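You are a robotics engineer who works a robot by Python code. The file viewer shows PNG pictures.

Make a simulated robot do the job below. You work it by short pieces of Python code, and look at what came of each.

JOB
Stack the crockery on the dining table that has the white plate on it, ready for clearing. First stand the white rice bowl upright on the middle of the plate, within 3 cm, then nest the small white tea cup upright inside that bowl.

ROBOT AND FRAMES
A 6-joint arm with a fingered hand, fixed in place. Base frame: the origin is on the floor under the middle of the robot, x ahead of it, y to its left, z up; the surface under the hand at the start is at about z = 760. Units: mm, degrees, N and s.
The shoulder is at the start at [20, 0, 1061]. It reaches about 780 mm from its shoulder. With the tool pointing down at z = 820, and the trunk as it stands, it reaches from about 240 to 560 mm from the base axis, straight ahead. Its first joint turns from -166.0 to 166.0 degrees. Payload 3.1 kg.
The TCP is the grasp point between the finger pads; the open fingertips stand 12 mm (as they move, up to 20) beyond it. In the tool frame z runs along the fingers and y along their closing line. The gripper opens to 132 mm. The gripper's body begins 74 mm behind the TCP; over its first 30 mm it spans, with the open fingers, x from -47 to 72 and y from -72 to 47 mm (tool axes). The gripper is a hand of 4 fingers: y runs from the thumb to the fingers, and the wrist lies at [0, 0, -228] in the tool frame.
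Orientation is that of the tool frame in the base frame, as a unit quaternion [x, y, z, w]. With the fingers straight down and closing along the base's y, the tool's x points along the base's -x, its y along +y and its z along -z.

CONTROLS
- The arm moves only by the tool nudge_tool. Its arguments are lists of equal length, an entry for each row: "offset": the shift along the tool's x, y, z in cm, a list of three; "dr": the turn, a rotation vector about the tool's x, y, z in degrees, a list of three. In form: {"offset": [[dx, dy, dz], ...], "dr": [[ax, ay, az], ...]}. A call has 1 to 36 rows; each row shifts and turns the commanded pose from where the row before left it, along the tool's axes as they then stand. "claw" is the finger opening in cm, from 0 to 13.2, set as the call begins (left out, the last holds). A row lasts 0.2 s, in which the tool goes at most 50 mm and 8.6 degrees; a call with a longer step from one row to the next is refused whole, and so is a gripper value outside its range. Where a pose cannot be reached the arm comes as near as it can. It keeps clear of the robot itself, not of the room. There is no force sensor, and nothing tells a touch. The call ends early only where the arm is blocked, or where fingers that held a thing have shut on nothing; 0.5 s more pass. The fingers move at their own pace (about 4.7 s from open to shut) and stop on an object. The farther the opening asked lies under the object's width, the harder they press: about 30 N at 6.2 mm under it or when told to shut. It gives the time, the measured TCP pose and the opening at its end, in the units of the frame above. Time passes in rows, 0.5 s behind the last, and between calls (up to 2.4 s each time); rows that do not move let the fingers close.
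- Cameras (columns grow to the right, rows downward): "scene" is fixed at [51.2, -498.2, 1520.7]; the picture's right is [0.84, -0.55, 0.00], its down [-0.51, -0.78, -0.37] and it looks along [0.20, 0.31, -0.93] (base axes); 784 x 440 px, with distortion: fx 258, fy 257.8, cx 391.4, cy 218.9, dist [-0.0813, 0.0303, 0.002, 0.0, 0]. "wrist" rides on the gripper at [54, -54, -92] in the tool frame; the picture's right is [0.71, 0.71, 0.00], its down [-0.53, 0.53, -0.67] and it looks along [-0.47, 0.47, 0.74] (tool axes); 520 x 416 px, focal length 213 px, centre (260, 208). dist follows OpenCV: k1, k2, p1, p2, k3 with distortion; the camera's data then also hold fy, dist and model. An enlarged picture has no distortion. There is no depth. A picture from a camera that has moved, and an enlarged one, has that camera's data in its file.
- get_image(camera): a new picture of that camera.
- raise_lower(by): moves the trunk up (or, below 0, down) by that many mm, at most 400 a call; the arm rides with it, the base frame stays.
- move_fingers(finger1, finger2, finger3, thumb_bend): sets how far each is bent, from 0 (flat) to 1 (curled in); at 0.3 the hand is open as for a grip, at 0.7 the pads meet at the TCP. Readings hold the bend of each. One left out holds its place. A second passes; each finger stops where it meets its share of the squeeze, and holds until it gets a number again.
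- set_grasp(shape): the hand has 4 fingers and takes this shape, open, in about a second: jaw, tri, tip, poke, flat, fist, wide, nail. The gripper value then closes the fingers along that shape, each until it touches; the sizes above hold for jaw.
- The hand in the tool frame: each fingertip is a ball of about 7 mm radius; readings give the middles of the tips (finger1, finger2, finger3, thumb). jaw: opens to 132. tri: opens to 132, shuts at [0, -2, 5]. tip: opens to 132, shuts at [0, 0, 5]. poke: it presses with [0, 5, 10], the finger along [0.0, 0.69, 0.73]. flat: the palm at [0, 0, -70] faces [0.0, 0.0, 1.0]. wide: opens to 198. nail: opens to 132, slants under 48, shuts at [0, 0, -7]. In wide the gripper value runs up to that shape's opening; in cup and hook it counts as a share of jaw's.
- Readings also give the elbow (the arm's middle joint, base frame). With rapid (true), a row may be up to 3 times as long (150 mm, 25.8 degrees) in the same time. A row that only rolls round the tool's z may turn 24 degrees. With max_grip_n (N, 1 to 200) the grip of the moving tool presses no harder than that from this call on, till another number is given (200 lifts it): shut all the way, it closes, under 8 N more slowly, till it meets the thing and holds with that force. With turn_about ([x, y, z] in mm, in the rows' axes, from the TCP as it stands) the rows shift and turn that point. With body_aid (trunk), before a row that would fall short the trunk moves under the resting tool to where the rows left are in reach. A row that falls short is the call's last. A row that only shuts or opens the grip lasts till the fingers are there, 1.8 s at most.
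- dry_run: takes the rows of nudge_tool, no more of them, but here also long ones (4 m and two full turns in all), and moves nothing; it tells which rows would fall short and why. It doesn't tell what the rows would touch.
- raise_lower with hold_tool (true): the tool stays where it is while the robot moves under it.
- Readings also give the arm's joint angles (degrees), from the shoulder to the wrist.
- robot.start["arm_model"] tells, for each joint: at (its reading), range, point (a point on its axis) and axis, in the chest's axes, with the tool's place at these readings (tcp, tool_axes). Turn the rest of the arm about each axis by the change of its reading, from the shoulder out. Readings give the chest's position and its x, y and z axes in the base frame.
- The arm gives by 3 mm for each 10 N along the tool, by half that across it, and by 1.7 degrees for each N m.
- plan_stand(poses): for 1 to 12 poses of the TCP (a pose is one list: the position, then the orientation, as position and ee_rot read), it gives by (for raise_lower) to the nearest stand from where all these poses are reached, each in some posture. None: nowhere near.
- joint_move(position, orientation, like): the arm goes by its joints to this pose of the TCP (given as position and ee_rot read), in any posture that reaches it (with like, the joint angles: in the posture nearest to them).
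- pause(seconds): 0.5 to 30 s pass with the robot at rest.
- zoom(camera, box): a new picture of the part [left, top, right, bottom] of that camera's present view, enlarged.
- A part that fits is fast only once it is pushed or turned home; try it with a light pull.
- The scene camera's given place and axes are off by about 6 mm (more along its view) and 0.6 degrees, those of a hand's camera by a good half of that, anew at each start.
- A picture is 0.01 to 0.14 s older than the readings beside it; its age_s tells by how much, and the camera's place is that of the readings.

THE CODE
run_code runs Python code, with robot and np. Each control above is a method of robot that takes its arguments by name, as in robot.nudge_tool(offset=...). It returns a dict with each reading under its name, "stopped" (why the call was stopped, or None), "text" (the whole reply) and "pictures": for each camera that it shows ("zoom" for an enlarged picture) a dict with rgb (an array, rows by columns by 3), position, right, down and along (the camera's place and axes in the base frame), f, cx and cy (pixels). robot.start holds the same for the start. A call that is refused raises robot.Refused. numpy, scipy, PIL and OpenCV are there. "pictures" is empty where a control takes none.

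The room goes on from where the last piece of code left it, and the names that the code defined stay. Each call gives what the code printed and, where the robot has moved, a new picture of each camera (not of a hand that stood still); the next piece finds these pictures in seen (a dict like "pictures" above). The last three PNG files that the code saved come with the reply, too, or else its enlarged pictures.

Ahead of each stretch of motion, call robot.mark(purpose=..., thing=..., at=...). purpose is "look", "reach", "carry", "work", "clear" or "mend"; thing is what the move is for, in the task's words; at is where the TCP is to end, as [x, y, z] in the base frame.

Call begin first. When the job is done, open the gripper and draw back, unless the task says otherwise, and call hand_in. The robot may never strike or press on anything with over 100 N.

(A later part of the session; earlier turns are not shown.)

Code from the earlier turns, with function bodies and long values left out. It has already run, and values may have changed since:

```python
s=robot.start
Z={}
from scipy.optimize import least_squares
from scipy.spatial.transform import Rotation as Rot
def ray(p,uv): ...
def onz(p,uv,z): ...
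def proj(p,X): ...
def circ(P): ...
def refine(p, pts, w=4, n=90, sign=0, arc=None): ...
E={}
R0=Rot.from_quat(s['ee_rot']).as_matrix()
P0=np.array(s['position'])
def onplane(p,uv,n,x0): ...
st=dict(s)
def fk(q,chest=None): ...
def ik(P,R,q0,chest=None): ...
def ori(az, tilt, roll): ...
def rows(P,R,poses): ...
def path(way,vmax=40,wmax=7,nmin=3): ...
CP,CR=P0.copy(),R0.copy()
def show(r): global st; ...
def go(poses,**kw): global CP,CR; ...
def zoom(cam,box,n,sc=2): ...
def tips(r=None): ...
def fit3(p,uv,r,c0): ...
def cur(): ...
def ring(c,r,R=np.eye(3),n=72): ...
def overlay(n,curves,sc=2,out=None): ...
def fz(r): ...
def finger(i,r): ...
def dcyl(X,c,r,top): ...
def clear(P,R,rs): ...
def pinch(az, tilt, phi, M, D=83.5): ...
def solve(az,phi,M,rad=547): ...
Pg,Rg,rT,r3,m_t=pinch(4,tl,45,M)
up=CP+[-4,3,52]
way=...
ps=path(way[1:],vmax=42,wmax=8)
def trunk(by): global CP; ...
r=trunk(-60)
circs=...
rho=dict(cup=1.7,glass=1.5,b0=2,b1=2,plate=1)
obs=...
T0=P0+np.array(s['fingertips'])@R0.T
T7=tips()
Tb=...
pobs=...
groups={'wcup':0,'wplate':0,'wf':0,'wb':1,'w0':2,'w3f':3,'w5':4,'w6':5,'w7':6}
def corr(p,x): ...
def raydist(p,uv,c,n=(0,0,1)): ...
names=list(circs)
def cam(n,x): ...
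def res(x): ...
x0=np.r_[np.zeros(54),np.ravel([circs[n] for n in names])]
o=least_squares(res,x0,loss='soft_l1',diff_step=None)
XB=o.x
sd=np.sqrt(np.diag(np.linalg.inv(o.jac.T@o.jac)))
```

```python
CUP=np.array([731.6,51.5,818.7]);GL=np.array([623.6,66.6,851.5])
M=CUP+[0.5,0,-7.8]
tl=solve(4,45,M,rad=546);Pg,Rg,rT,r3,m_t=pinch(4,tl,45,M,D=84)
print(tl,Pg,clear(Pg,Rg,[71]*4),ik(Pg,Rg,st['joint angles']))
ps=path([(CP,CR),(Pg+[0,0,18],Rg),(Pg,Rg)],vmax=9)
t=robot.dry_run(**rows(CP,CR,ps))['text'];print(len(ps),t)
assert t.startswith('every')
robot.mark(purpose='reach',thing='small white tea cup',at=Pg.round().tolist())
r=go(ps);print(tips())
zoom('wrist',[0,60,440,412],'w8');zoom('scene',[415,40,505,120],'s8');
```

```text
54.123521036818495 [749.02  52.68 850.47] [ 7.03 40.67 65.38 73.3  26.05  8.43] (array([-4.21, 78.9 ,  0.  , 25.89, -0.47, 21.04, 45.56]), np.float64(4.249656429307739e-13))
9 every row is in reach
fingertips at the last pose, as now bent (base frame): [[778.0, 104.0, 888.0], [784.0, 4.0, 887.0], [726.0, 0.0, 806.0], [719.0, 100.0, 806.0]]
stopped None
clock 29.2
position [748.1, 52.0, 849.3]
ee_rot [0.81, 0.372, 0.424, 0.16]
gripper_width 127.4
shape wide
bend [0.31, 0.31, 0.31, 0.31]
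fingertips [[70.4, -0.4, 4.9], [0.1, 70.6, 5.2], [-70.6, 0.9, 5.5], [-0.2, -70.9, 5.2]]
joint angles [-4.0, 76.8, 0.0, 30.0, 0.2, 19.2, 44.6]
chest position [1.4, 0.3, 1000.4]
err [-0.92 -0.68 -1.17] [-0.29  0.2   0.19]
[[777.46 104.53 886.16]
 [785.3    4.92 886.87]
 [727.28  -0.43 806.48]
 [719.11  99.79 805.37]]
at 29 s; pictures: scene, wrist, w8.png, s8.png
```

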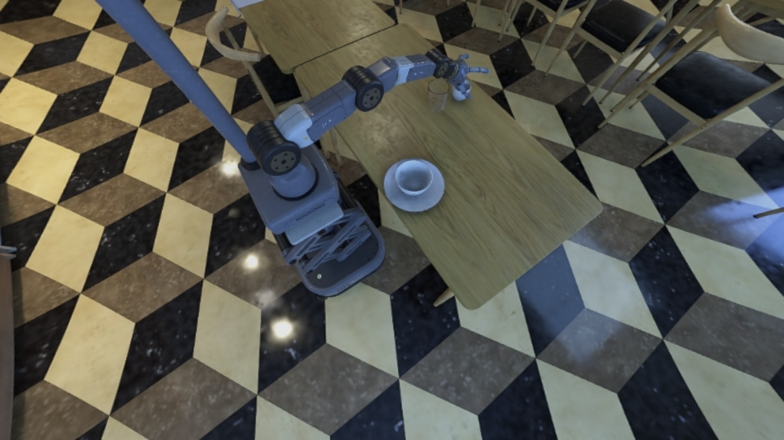

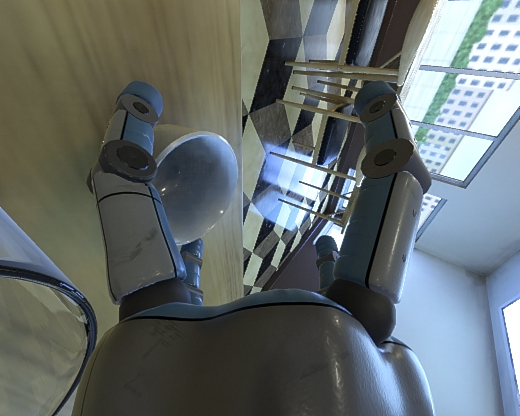

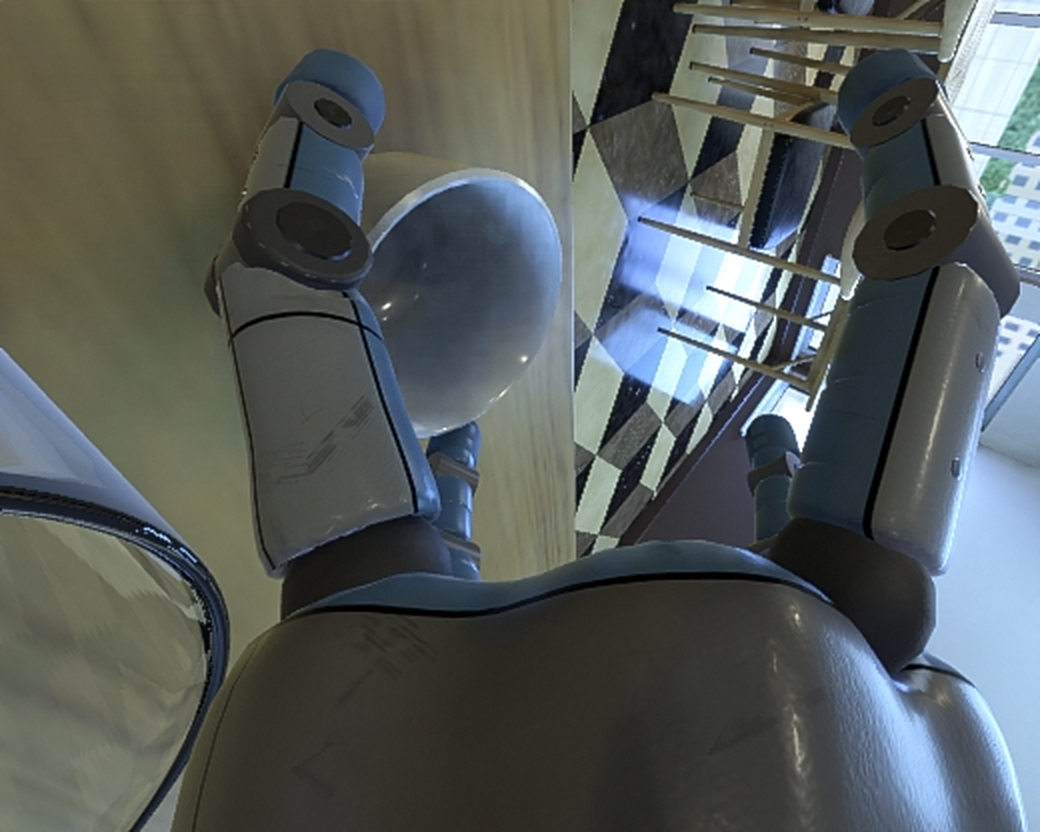

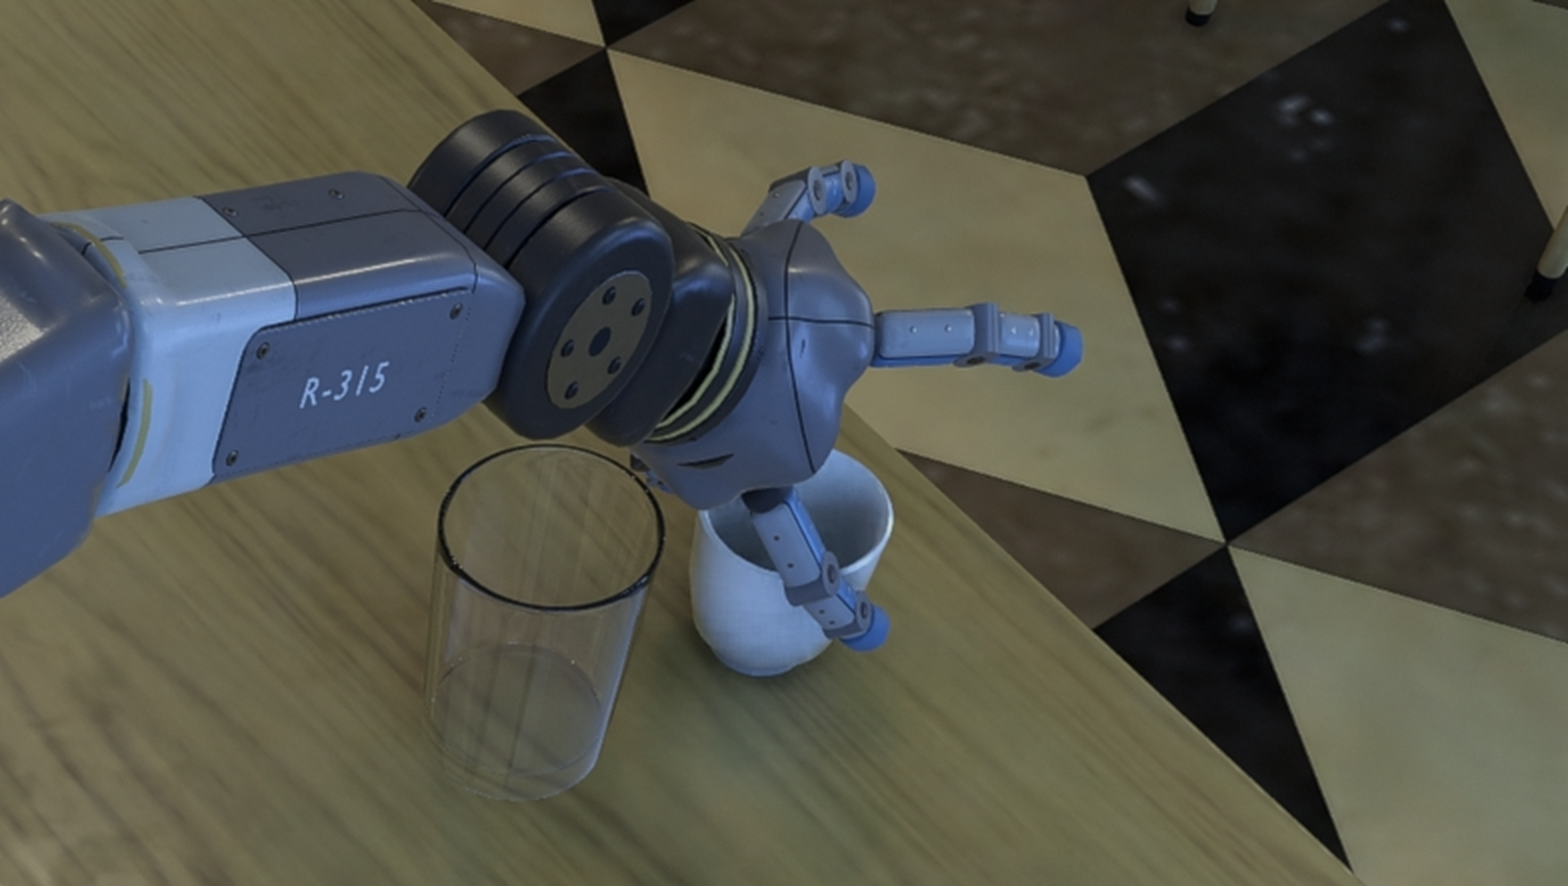

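```python
r=robot.move_fingers(finger3=0.425,thumb_bend=0.425);show(r);print(r['text']);print(tips())
zoom('wrist',[70,70,310,262],'w9');zoom('scene',[435,65,495,115],'s9');
```

```text
stopped None
clock 30.5
position [748.1, 52.0, 849.2]
ee_rot [0.81, 0.372, 0.424, 0.16]
gripper_width 78.7
shape fingers
bend [0.31, 0.31, 0.39, 0.35]
fingertips [[70.4, -0.4, 4.9], [0.1, 70.6, 5.2], [-58.1, 0.0, 6.4], [-0.4, -60.9, 5.4]]
joint angles [-4.0, 76.8, 0.0, 30.0, 0.2, 19.2, 44.6]
chest position [1.4, 0.3, 1000.4]
clock: 30.5
position: [748.1, 52.0, 849.2]
ee_rot: [0.81, 0.372, 0.424, 0.16]
gripper_width: 78.7
shape: fingers
bend: [0.31, 0.31, 0.39, 0.35]
fingertips: [[70.4, -0.4, 4.9], [0.1, 70.6, 5.2], [-58.1, 0.0, 6.4], [-0.4, -60.9, 5.4]]
joint angles: [-4.0, 76.8, 0.0, 30.0, 0.2, 19.2, 44.6]
elbow: [294.0, 16.7, 1030.8]
trunk travel left (down, up): [-125.0, 261.0]
chest position: [1.4, 0.3, 1000.4]
chest axes: [[1.0, 0.0, -0.0017], [0.0, 1.0, -0.0008], [0.0017, 0.0008, 1.0]]
[[777.46 104.53 886.06]
 [785.3    4.92 886.77]
 [732.13   9.46 812.43]
 [723.87  92.93 810.79]]
at 30 s; pictures: scene, wrist, w9.png, s9.png
```

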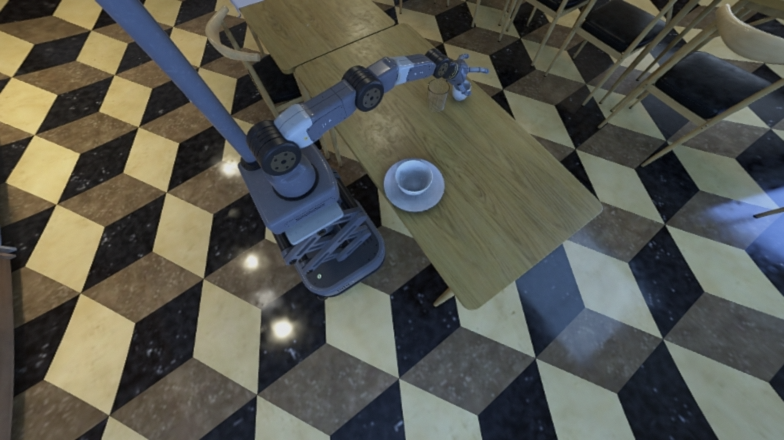

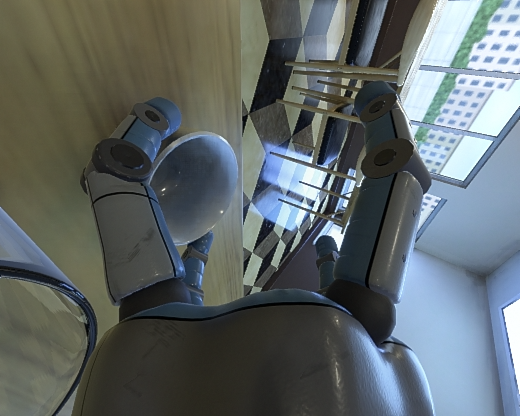

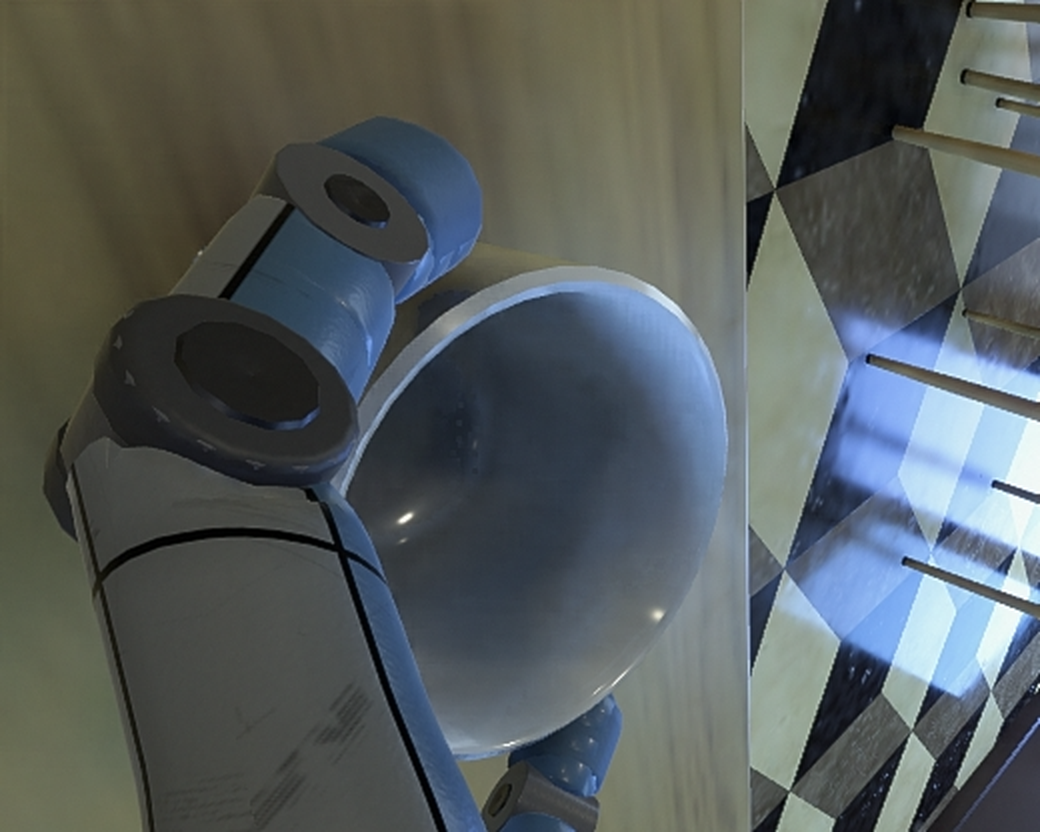

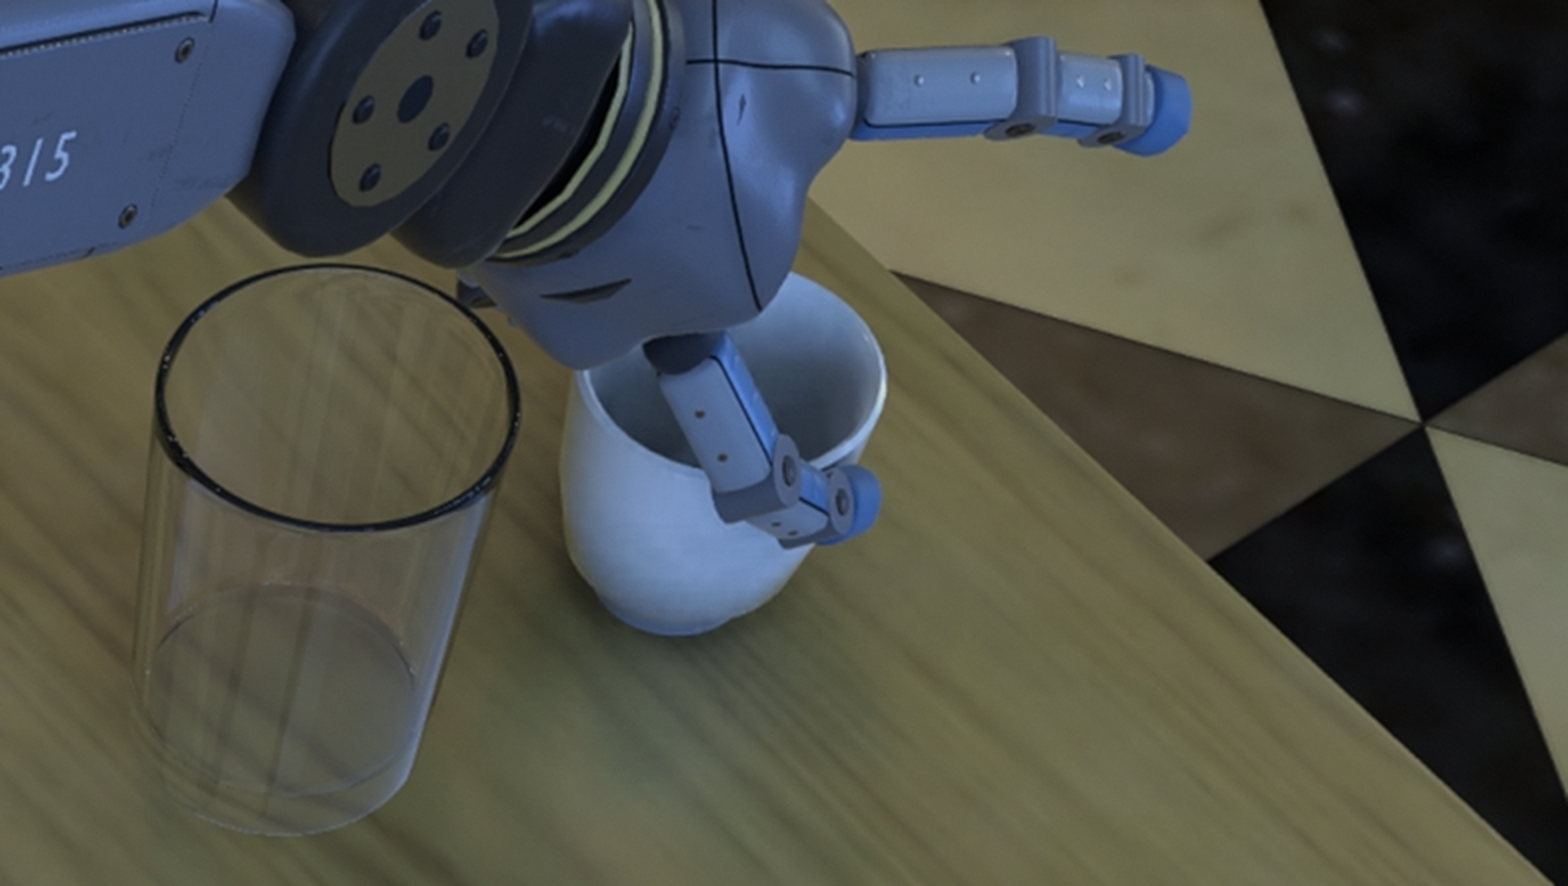

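```python
robot.mark(purpose='carry',thing='small white tea cup',at=[352,-172,862])
ps=path([(CP,CR),(Pg+[0,-2,16],Rg)],vmax=6)
r=go(ps);print(tips())
zoom('wrist',[70,70,310,262],'w10');zoom('scene',[435,65,495,115],'s10');
```

```text
stopped None
clock 31.8
position [747.9, 49.7, 865.9]
ee_rot [0.81, 0.372, 0.424, 0.16]
gripper_width 73.6
shape fingers
bend [0.31, 0.31, 0.4, 0.4]
fingertips [[70.4, -0.4, 4.9], [0.1, 70.6, 5.2], [-56.0, 0.1, 5.1], [-0.1, -54.5, 4.4]]
joint angles [-3.8, 74.6, 0.0, 30.9, 0.6, 20.4, 44.1]
chest position [1.6, 0.3, 1000.4]
err [-1.12 -0.98 -0.57] [-0.29  0.2   0.19]
[[777.26 102.23 902.76]
 [785.1    2.62 903.47]
 [731.7    8.57 831.15]
 [725.96  86.5  831.93]]
at 32 s; pictures: scene, wrist, w10.png, s10.png
```

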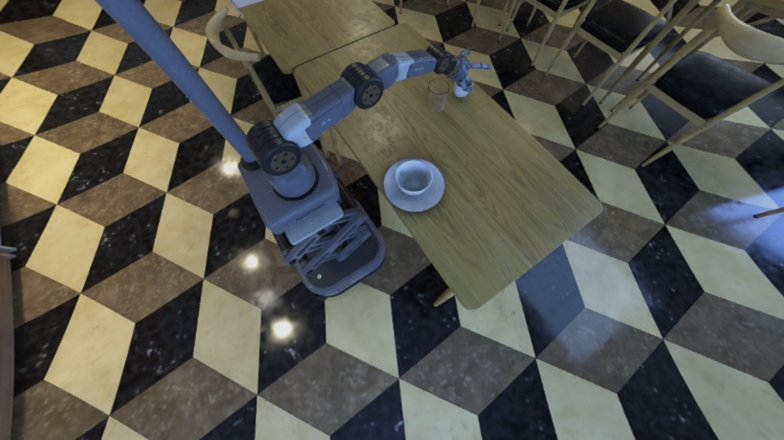

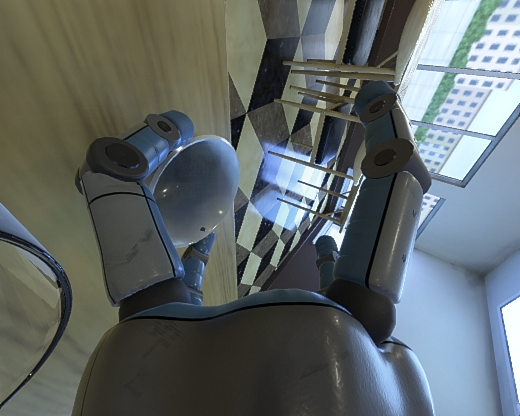

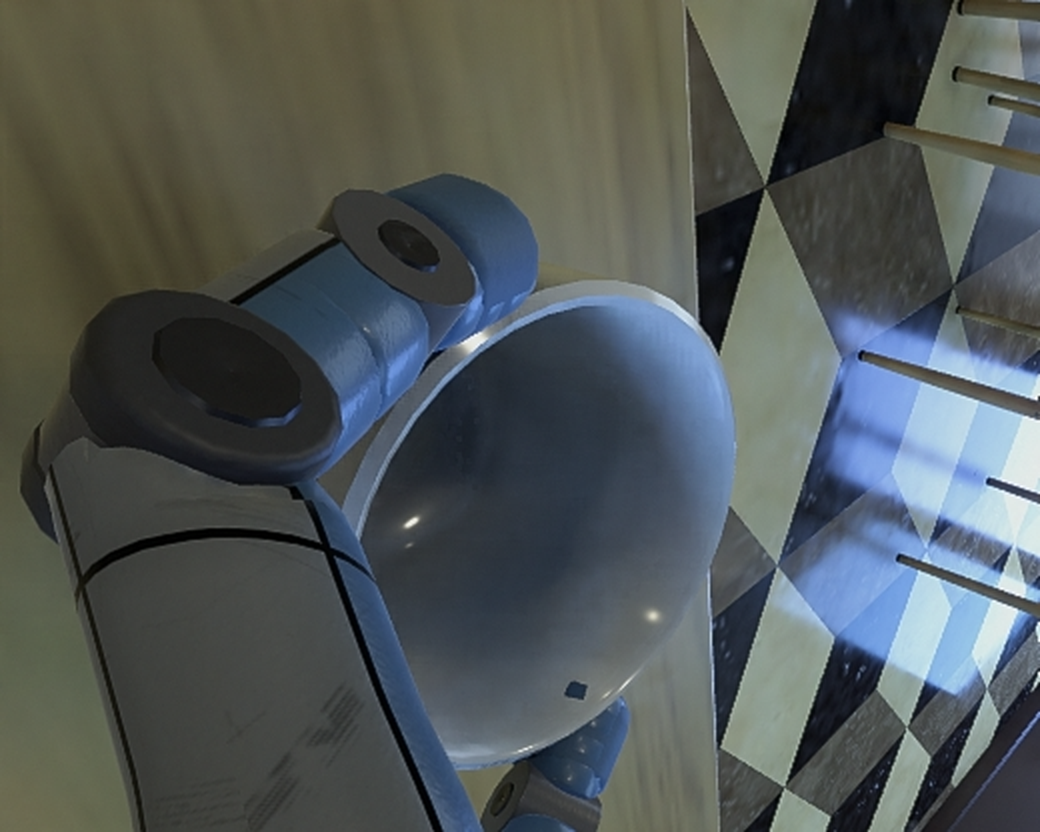

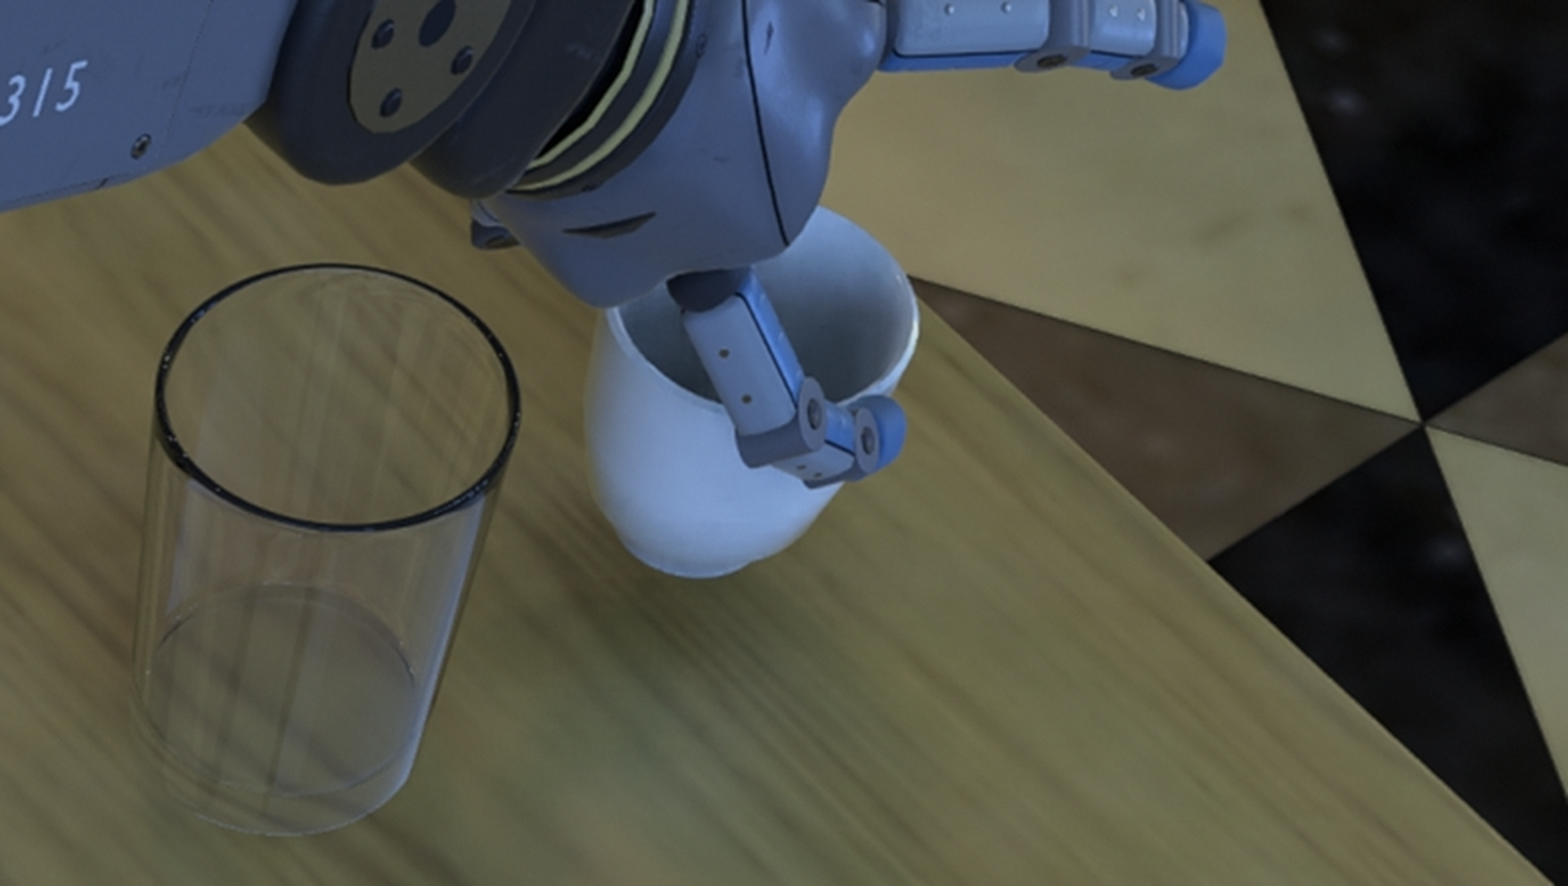

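```python
def wcam(n): return corr(Z[n],XB[6:12])
def scam(n): return corr(Z[n],XB[:6])
def fitrim(views,c0,r=33.67,rh=1.7):
    f=lambda x:np.concatenate([raydist(p,uv,np.r_[x[:3],r],(x[3],x[4],1))-rh for p,uv in views])
    o=least_squares(f,np.r_[c0,0,0],x_scale=[1,1,1,.02,.02]);return o.x[:3],np.degrees(o.x[3:]),np.std(o.fun)
E['w9']=np.array([(400,353),(470,295),(530,272),(585,266),(650,284),(700,337),(727,430),(715,530),(680,610),(630,675),(560,730),(490,756)])/2
E['w10']=np.array([(345,505),(380,430),(430,365),(550,288),(610,280),(670,298),(715,350),(736,440),(725,520),(685,615),(630,686),(560,742),(480,769)])/2
E['s9']=np.array([(800,275),(850,305),(880,345),(887,385),(870,428),(830,462),(690,473),(630,447),(590,410),(578,378)])/2
E['s10']=np.array([(825,208),(880,240),(910,280),(920,320),(903,362),(870,390),(715,410),(660,383),(620,345),(607,312)])/2
for n in ('9','10'):
    print(fitrim([(wcam('w'+n),E['w'+n])],CUP+[0,0,8]),fitrim([(wcam('w'+n),E['w'+n]),(scam('s'+n),E['s'+n])],CUP+[0,0,8]))
r=robot.get_image(camera='wrist');print(r['text'])
BW=XB[66:69]+[0.5,-0.5,2];print(BW)
cc,aa,_=fitrim([(wcam('w10'),E['w10']),(scam('s10'),E['s10'])],CUP+[0,0,8])
Pm,Rm=cur();cc_t=Rm.T@(cc-Pm);n=np.r_[np.radians(aa),1];nc_t=Rm.T@n/np.linalg.norm(n);print(cc_t,nc_t)
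def cuppose(c,az):
    R=Rot.from_euler('z',az-4,degrees=True).as_matrix()@Rg
    return np.array(c,float)-R@cc_t,R
way=[(CP,CR),cuppose([722,-20,842],4),cuppose([655,-90,844],12),cuppose([540,-135,846],25)]
ps=path(way,vmax=26,wmax=4)
q=np.array(st['joint angles'])
for p,R in ps:
    q,e=ik(p,R,q);c=p+R@cc_t;print(c.round(),q.round(),round(e,1),clear(p,R,[71,71,62,62]).min().round(),(np.linalg.norm(c[:2]-GL[:2])-75).round())
```

```text
(array([732.2 ,  52.17, 816.3 ]), array([0.78, 0.24]), np.float64(0.08162265033051004)) (array([732.39,  52.27, 816.38]), array([1.13, 0.68]), np.float64(0.20305769614374125))
(array([731.66,  49.45, 837.51]), array([ 1.87, -2.17]), np.float64(0.06103163525416811)) (array([731.67,  49.1 , 836.85]), array([ 1.68, -1.37]), np.float64(0.4699246908699803))
taken
[ 338.63 -182.49  827.44]
[-22.85 -23.87   4.01] [ 0.56  0.6  -0.57]
[733.  48. 838.] [-4. 76.  0. 28.  1. 22. 44.] 0.0 19.0 36.0
[733.  38. 838.] [-3. 76.  0. 29.  3. 21. 41.] 0.0 18.0 38.0
[730.  18. 840.] [-1. 74.  0. 33.  8. 20. 35.] 0.0 19.0 42.0
[726.  -6. 841.] [ 2. 71.  0. 38. 16. 18. 26.] 0.0 25.0 50.0
[718. -30. 842.] [ 5. 68.  0. 44. 27. 16. 14.] 0.0 35.0 60.0
[703. -51. 843.] [ 8. 64.  0. 52. 46. 15. -8.] 0.0 45.0 67.0
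[684. -69. 843.] [ 11.  60.   0.  60.  64.  17. -29.] 0.0 55.0 74.0
[663. -85. 844.] [ 14.  56.   0.  67.  76.  21. -45.] 0.0 66.0 81.0
[641. -98. 844.] [ 17.  53.   0.  73.  82.  25. -55.] 0.0 77.0 91.0
[ 618. -110.  845.] [ 20.  50.   0.  79.  85.  29. -62.] 0.0 91.0 102.0
[ 595. -120.  845.] [ 23.  48.   0.  84.  86.  33. -68.] 0.0 97.0 114.0
[ 571. -128.  846.] [ 26.  45.   0.  88.  86.  37. -72.] 0.0 104.0 127.0
[ 553. -133.  846.] [ 28.  44.   0.  92.  85.  40. -75.] 0.0 112.0 137.0
[ 542. -135.  846.] [ 29.  43.   0.  94.  85.  41. -77.] 0.0 116.0 142.0
[ 540. -135.  846.] [ 29.  42.   0.  94.  85.  41. -77.] 0.0 117.0 143.0
at 32 s; pictures: none, as the robot has not moved
```

```python
way=[(CP,CR),cuppose([718,-18,841],11),cuppose([650,-88,842],24),cuppose([525,-138,843],34)]
ps=path(way,vmax=26,wmax=4)
q=np.array(st['joint angles']);ok=True
for p,R in ps:
    q,e=ik(p,R,q);c=p+R@cc_t;print(c.round(),q.round(),round(e,1),clear(p,R,[71,71,62,62]).min().round(),(np.linalg.norm(c[:2]-GL[:2])-75).round());ok&=e<.1
t=robot.dry_run(**rows(CP,CR,ps))['text'];print(len(ps),t)
assert ok and t.startswith('every')
robot.mark(purpose='carry',thing='small white tea cup',at=cuppose([339,-183,831],40)[0].round().tolist())
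r=go(ps);print(tips())
zoom('wrist',[70,70,310,262],'w11');zoom('scene',[420,105,500,175],'s11');
```

```text
[733.  48. 837.] [-4. 76.  0. 28.  1. 22. 44.] 0.0 19.0 36.0
[732.  38. 838.] [-2. 75.  0. 29.  6. 21. 38.] 0.0 17.0 37.0
[729.  19. 839.] [ 0. 73.  0. 33. 16. 20. 26.] 0.0 17.0 41.0
[723.  -4. 841.] [ 3. 71.  0. 38. 31. 20.  8.] 0.0 22.0 47.0
[714. -27. 841.] [ 7. 69.  0. 42. 44. 22. -9.] 0.0 32.0 55.0
[699. -47. 841.] [ 10.  66.   0.  48.  56.  25. -24.] 0.0 43.0 62.0
[682. -64. 842.] [ 13.  63.   0.  54.  64.  29. -36.] 0.0 53.0 68.0
[663. -80. 842.] [ 16.  60.   0.  59.  69.  33. -45.] 0.0 63.0 76.0
[642. -93. 842.] [ 19.  58.   0.  64.  72.  37. -52.] 0.0 75.0 86.0
[ 621. -105.  842.] [ 22.  55.   0.  69.  73.  40. -58.] 0.0 81.0 96.0
[ 599. -115.  842.] [ 25.  53.   0.  74.  74.  43. -63.] 0.0 88.0 109.0
[ 577. -125.  843.] [ 27.  50.   0.  79.  75.  46. -68.] 0.0 97.0 122.0
[ 555. -132.  843.] [ 30.  48.   0.  84.  75.  48. -72.] 0.0 109.0 135.0
[ 537. -136.  843.] [ 31.  46.   0.  87.  76.  49. -75.] 0.0 119.0 145.0
[ 527. -138.  843.] [ 32.  45.   0.  90.  76.  50. -77.] 0.0 125.0 151.0
[ 525. -138.  843.] [ 33.  45.   0.  90.  76.  50. -77.] 0.0 127.0 152.0
16 every row is in reach
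fingertips at the last pose, as now bent (base frame): [[537.0, -70.0, 910.0], [593.0, -153.0, 909.0], [544.0, -174.0, 837.0], [500.0, -110.0, 839.0]]
stopped None
clock 36.0
position [536.8, -131.1, 870.3]
ee_rot [0.689, 0.566, 0.451, 0.042]
gripper_width 73.6
shape fingers
bend [0.31, 0.31, 0.4, 0.4]
fingertips [[70.4, -0.4, 4.9], [0.1, 70.6, 5.2], [-56.0, 0.1, 5.1], [-0.1, -54.5, 4.4]]
joint angles [32.8, 44.6, 0.0, 90.2, 75.5, 50.2, -76.6]
chest position [1.6, -0.4, 1001.6]
err [-1.96 -1.51 -1.81] [ 0.04  0.34 -0.08]
[[ 536.45  -71.18  907.58]
 [ 592.65 -153.79  907.41]
 [ 542.93 -174.62  835.22]
 [ 499.32 -109.79  836.68]]
at 36 s; pictures: scene, wrist, w11.png, s11.png
```

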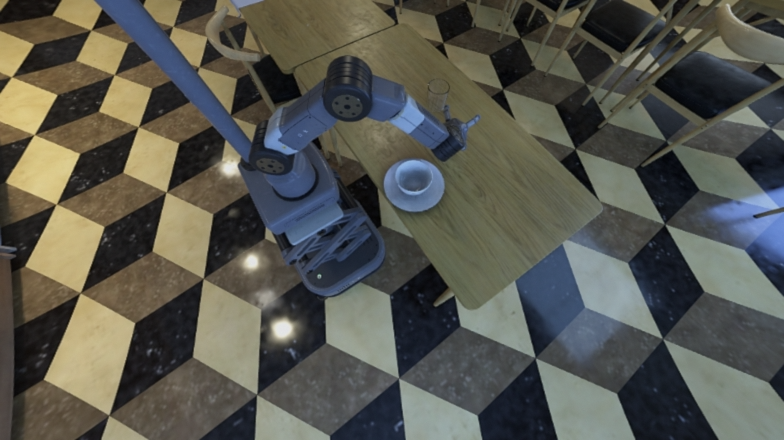

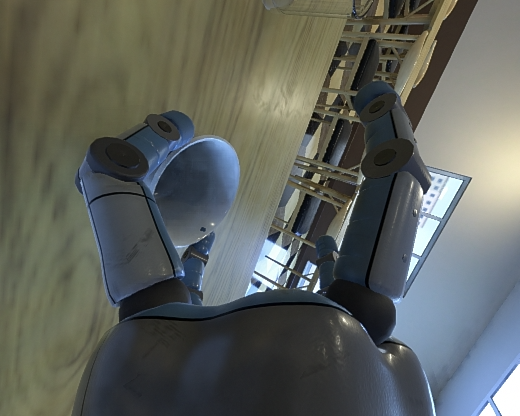

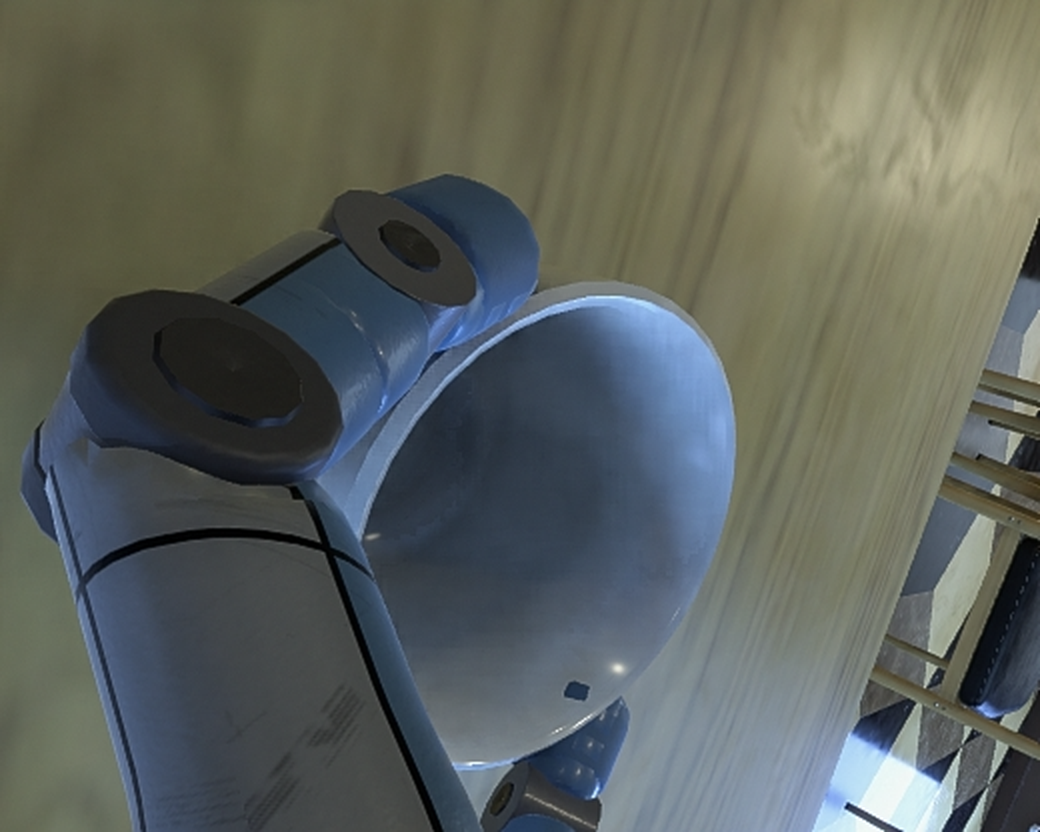

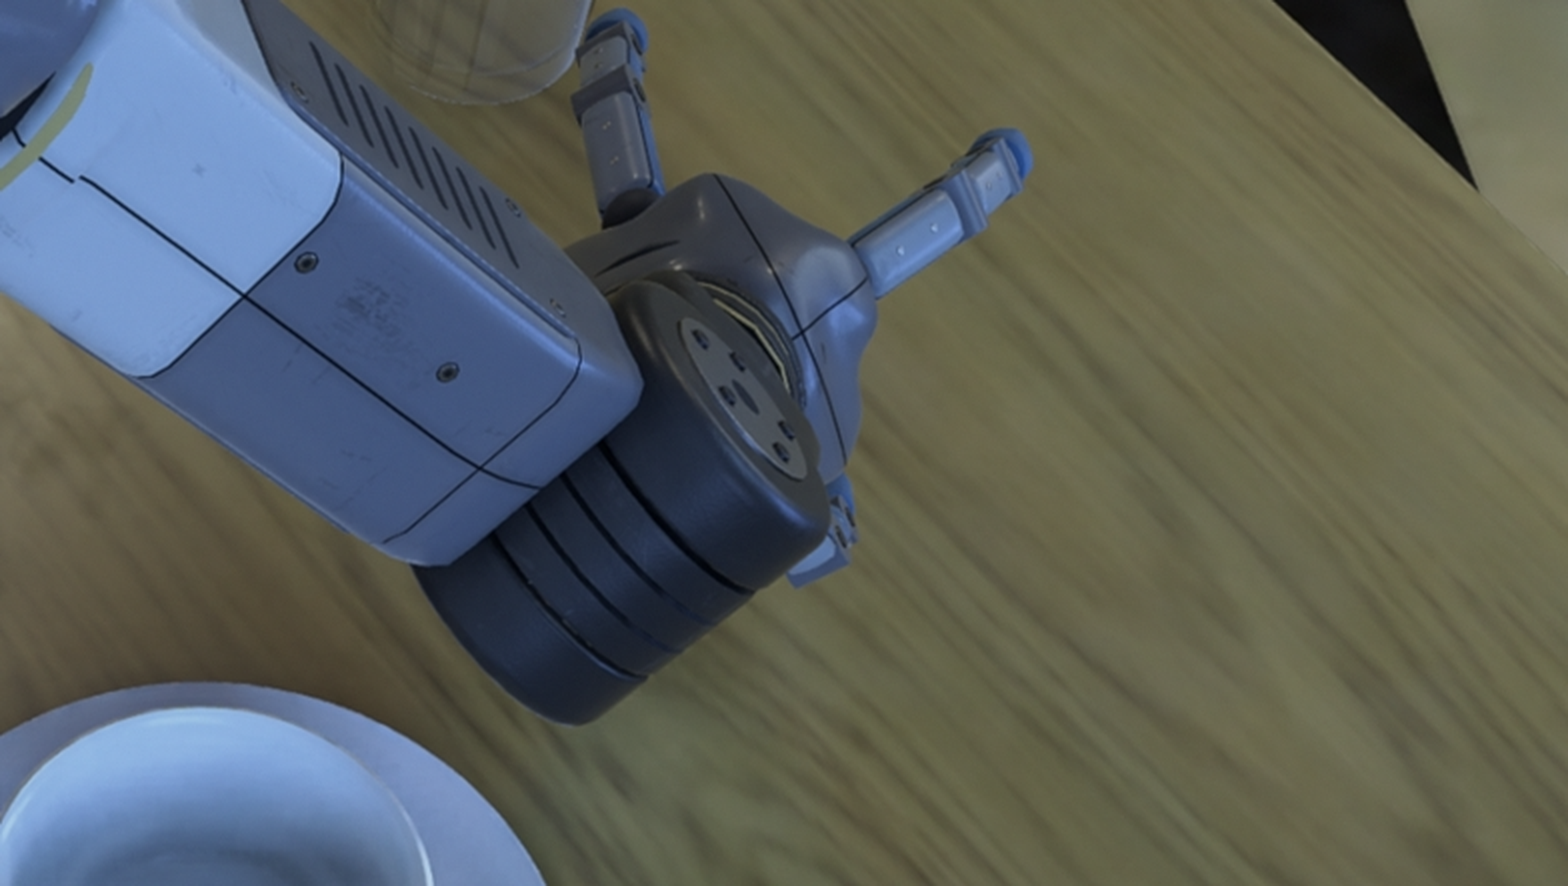

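```python
v=Rg@nc_t;Rl=Rot.from_rotvec(np.cross(v,[0,0,1])).as_matrix()@Rg
def cuppose(c,az):
    R=Rot.from_euler('z',az-4,degrees=True).as_matrix()@Rl
    return np.array(c,float)-R@cc_t,R
way=[(CP,CR),cuppose([470,-152,898],37),cuppose([400,-168,912],39),cuppose([355,-178,909],40),cuppose([341,-182,896],40)]
ps=path(way,vmax=24,wmax=4)
q=np.array(st['joint angles']);ok=True
for p,R in ps:
    q,e=ik(p,R,q);c=p+R@cc_t;print(c.round(),q.round(),round(e,1));ok&=e<.1
t=robot.dry_run(**rows(CP,CR,ps+[cuppose([341,-182,828],40)]))['text'];print(len(ps),t)
assert ok and t.startswith('every')
r=go(ps);print(tips())
zoom('wrist',[0,50,320,306],'w12');zoom('scene',[365,125,465,220],'s12');
```

```text
[ 524. -138.  845.] [ 33.  45.   0.  90.  76.  50. -77.] 0.0
[ 519. -140.  853.] [ 33.  43.   0.  91.  75.  51. -77.] 0.0
[ 509. -142.  867.] [ 34.  40.   0.  94.  74.  52. -78.] 0.0
[ 494. -146.  883.] [ 36.  37.   0.  96.  73.  54. -78.] 0.0
[ 475. -151.  896.] [ 38.  33.   0.  99.  72.  57. -79.] 0.0
[ 454. -156.  903.] [ 41.  31.   0. 102.  70.  59. -81.] 0.0
[ 432. -161.  909.] [ 44.  28.   0. 105.  68.  61. -82.] 0.0
[ 409. -166.  912.] [ 47.  26.   0. 108.  67.  63. -84.] 0.0
[ 386. -171.  912.] [ 50.  25.   0. 111.  65.  65. -86.] 0.0
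[ 364. -176.  910.] [ 54.  23.   0. 113.  63.  67. -89.] 0.0
[ 348. -180.  905.] [ 56.  23.   0. 115.  62.  68. -91.] 0.0
[ 342. -182.  898.] [ 57.  24.   0. 116.  62.  68. -93.] 0.0
[ 341. -182.  896.] [ 57.  24.   0. 116.  62.  68. -93.] 0.0
13 every row is in reach
fingertips at the last pose, as now bent (base frame): [[343.0, -113.0, 895.0], [407.0, -189.0, 897.0], [363.0, -216.0, 823.0], [313.0, -156.0, 823.0]]
stopped None
clock 39.1
position [350.4, -173.8, 926.6]
ee_rot [0.649, 0.602, 0.463, 0.033]
gripper_width 73.6
shape fingers
bend [0.31, 0.31, 0.4, 0.4]
fingertips [[70.4, -0.4, 4.9], [0.1, 70.6, 5.2], [-56.0, 0.1, 5.1], [-0.1, -54.5, 4.4]]
joint angles [57.5, 23.9, 0.0, 115.2, 61.7, 68.2, -92.7]
chest position [1.0, -0.0, 1001.1]
err [-2.3  -1.85  1.11] [ 0.04  0.23 -0.12]
[[ 342.36 -113.95  963.12]
 [ 406.78 -190.27  966.12]
 [ 362.4  -216.71  892.3 ]
 [ 312.28 -156.77  891.3 ]]
at 39 s; pictures: scene, wrist, w12.png, s12.png
```

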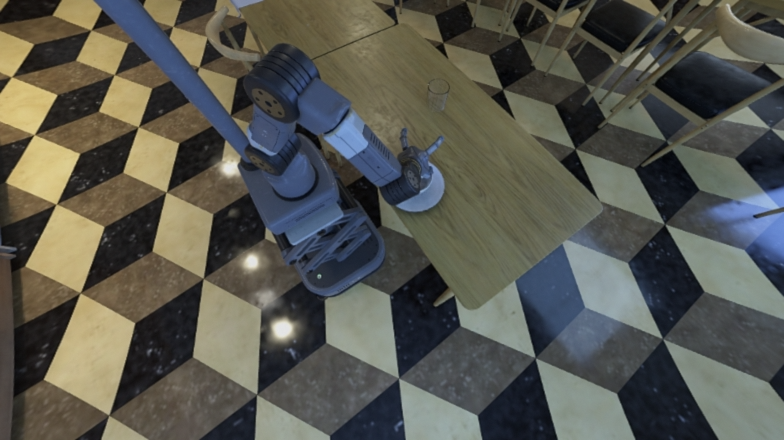

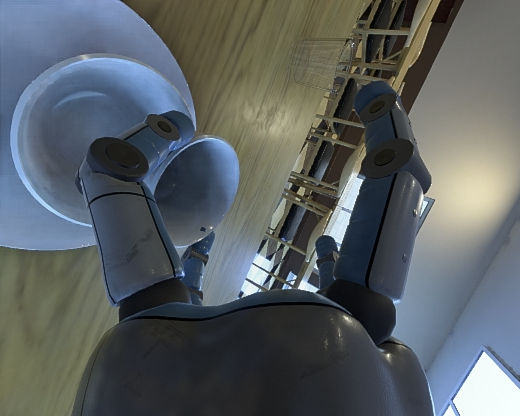

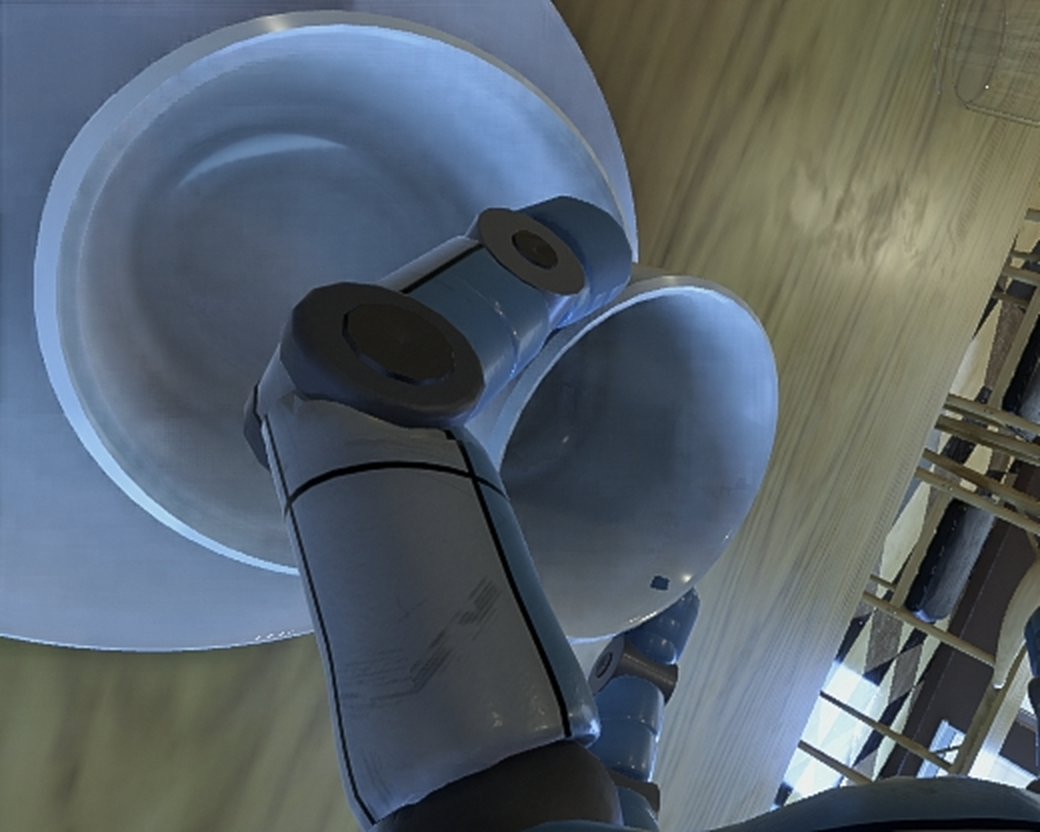

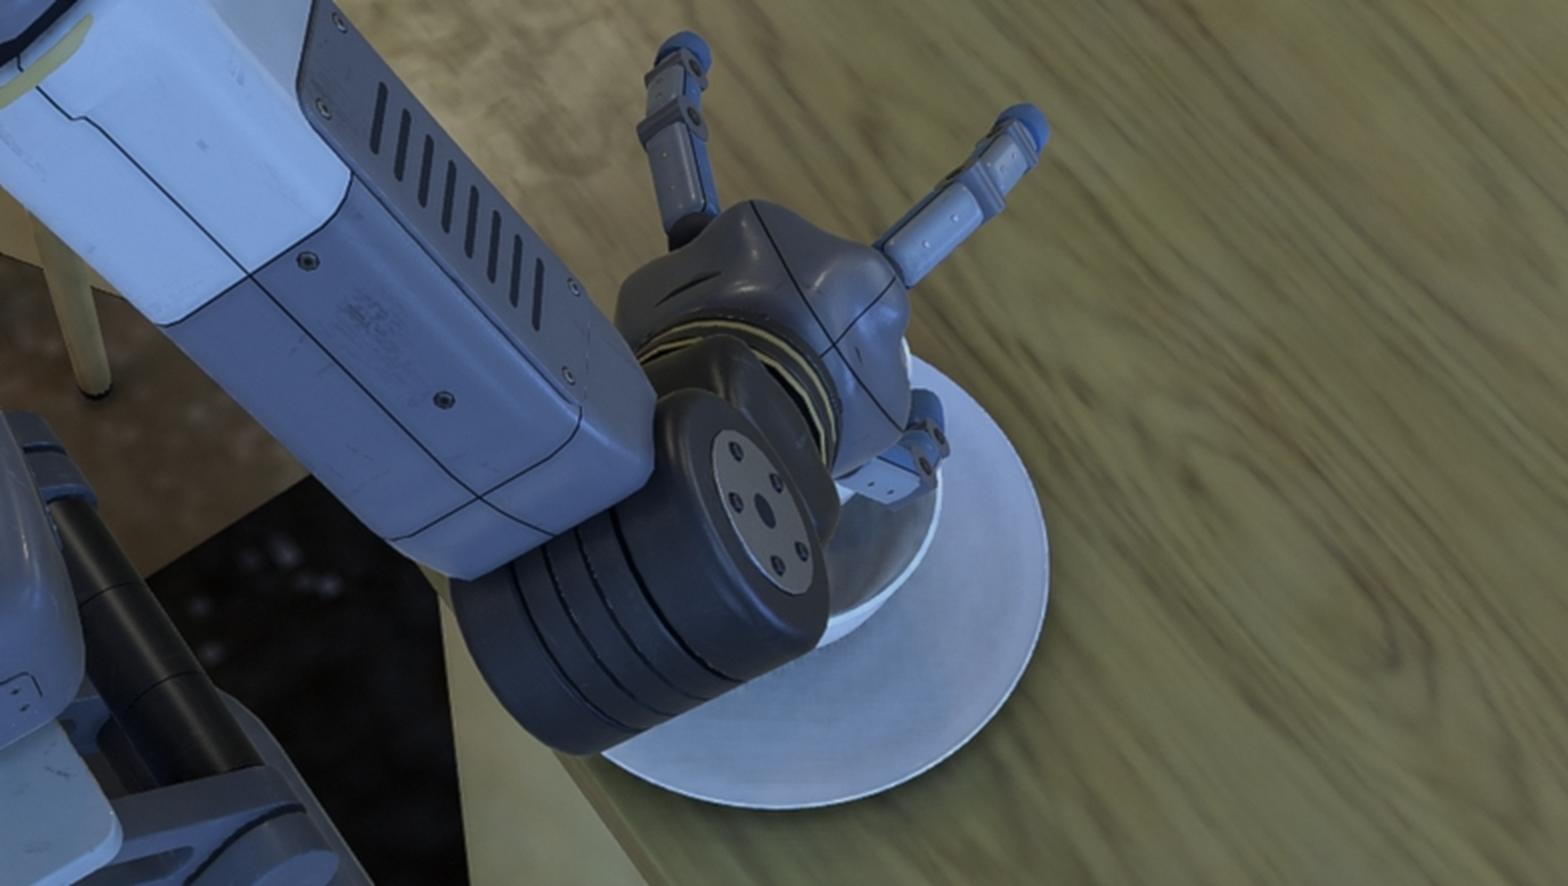

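```python
E['w12b']=np.array([(295,575),(200,545),(110,478),(55,392),(34,290),(52,180),(115,92),(215,30),(335,10),(450,34),(545,95),(605,175)])/2
cb,ab,e=fitrim([(wcam('w12'),E['w12b'])],BW,r=56.8,rh=2);print(cb,ab,e)
o=least_squares(lambda x:raydist(wcam('w12'),E['w12b'],np.r_[x,56.8])-2,BW);print(o.x,np.std(o.fun));cb=o.x
Pm,Rm=cur();cnow=Pm+Rm@cc_t;print(cnow)
tgt=np.r_[(cb[:2]+BW[:2])/2,830.5]
assert np.linalg.norm(cb[:2]-BW[:2])<6
d=tgt-cnow
ps=path([(CP,CR),(CP+[d[0],d[1],-30],CR),(CP+d+[0,0,9],CR)],vmax=14)[:-1]
z0=ps[-1][0][2];zf=(CP+d)[2]
ps+=[(np.r_[(CP+d)[:2],z0+(zf-z0)*k],CR) for k in (.3,.55,.75,.9,1)]
print([round(p[0][2],1) for p in ps])
robot.mark(purpose='carry',thing='small white tea cup',at=(CP+d).round().tolist())
r=go(ps);print(tips());Pm,Rm=cur();print(Pm+Rm@cc_t)
zoom('wrist',[70,70,310,262],'w13');zoom('scene',[375,135,455,220],'s13');
```

```text
[ 338.49 -180.29  826.44] [0.77 0.49] 0.08385843408530687
[ 338.6  -180.44  826.29] 0.15766593474933543
[ 338.56 -183.8   897.15]
[np.float64(924.4), np.float64(919.1), np.float64(909.3), np.float64(896.7), np.float64(884.1), np.float64(874.3), np.float64(869.0), np.float64(865.9), np.float64(863.4), np.float64(861.4), np.float64(859.9), np.float64(858.8)]
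stopped None
clock 41.8
position [350.8, -170.8, 861.9]
ee_rot [0.649, 0.603, 0.462, 0.034]
gripper_width 73.1
shape fingers
bend [0.31, 0.31, 0.4, 0.4]
fingertips [[70.4, -0.4, 4.9], [0.1, 70.6, 5.2], [-56.0, 0.1, 5.1], [0.1, -51.1, 3.9]]
joint angles [57.3, 33.7, 0.0, 116.9, 66.5, 63.0, -103.9]
chest position [0.6, 0.3, 1001.1]
err [-1.96 -1.18  3.05] [-0.16  0.24 -0.1 ]
[[ 342.74 -110.83  898.22]
 [ 407.19 -187.11  901.47]
 [ 362.81 -213.83  827.75]
 [ 314.87 -154.92  828.99]]
[ 338.96 -180.91  832.48]
at 42 s; pictures: scene, wrist, w13.png, s13.png
```

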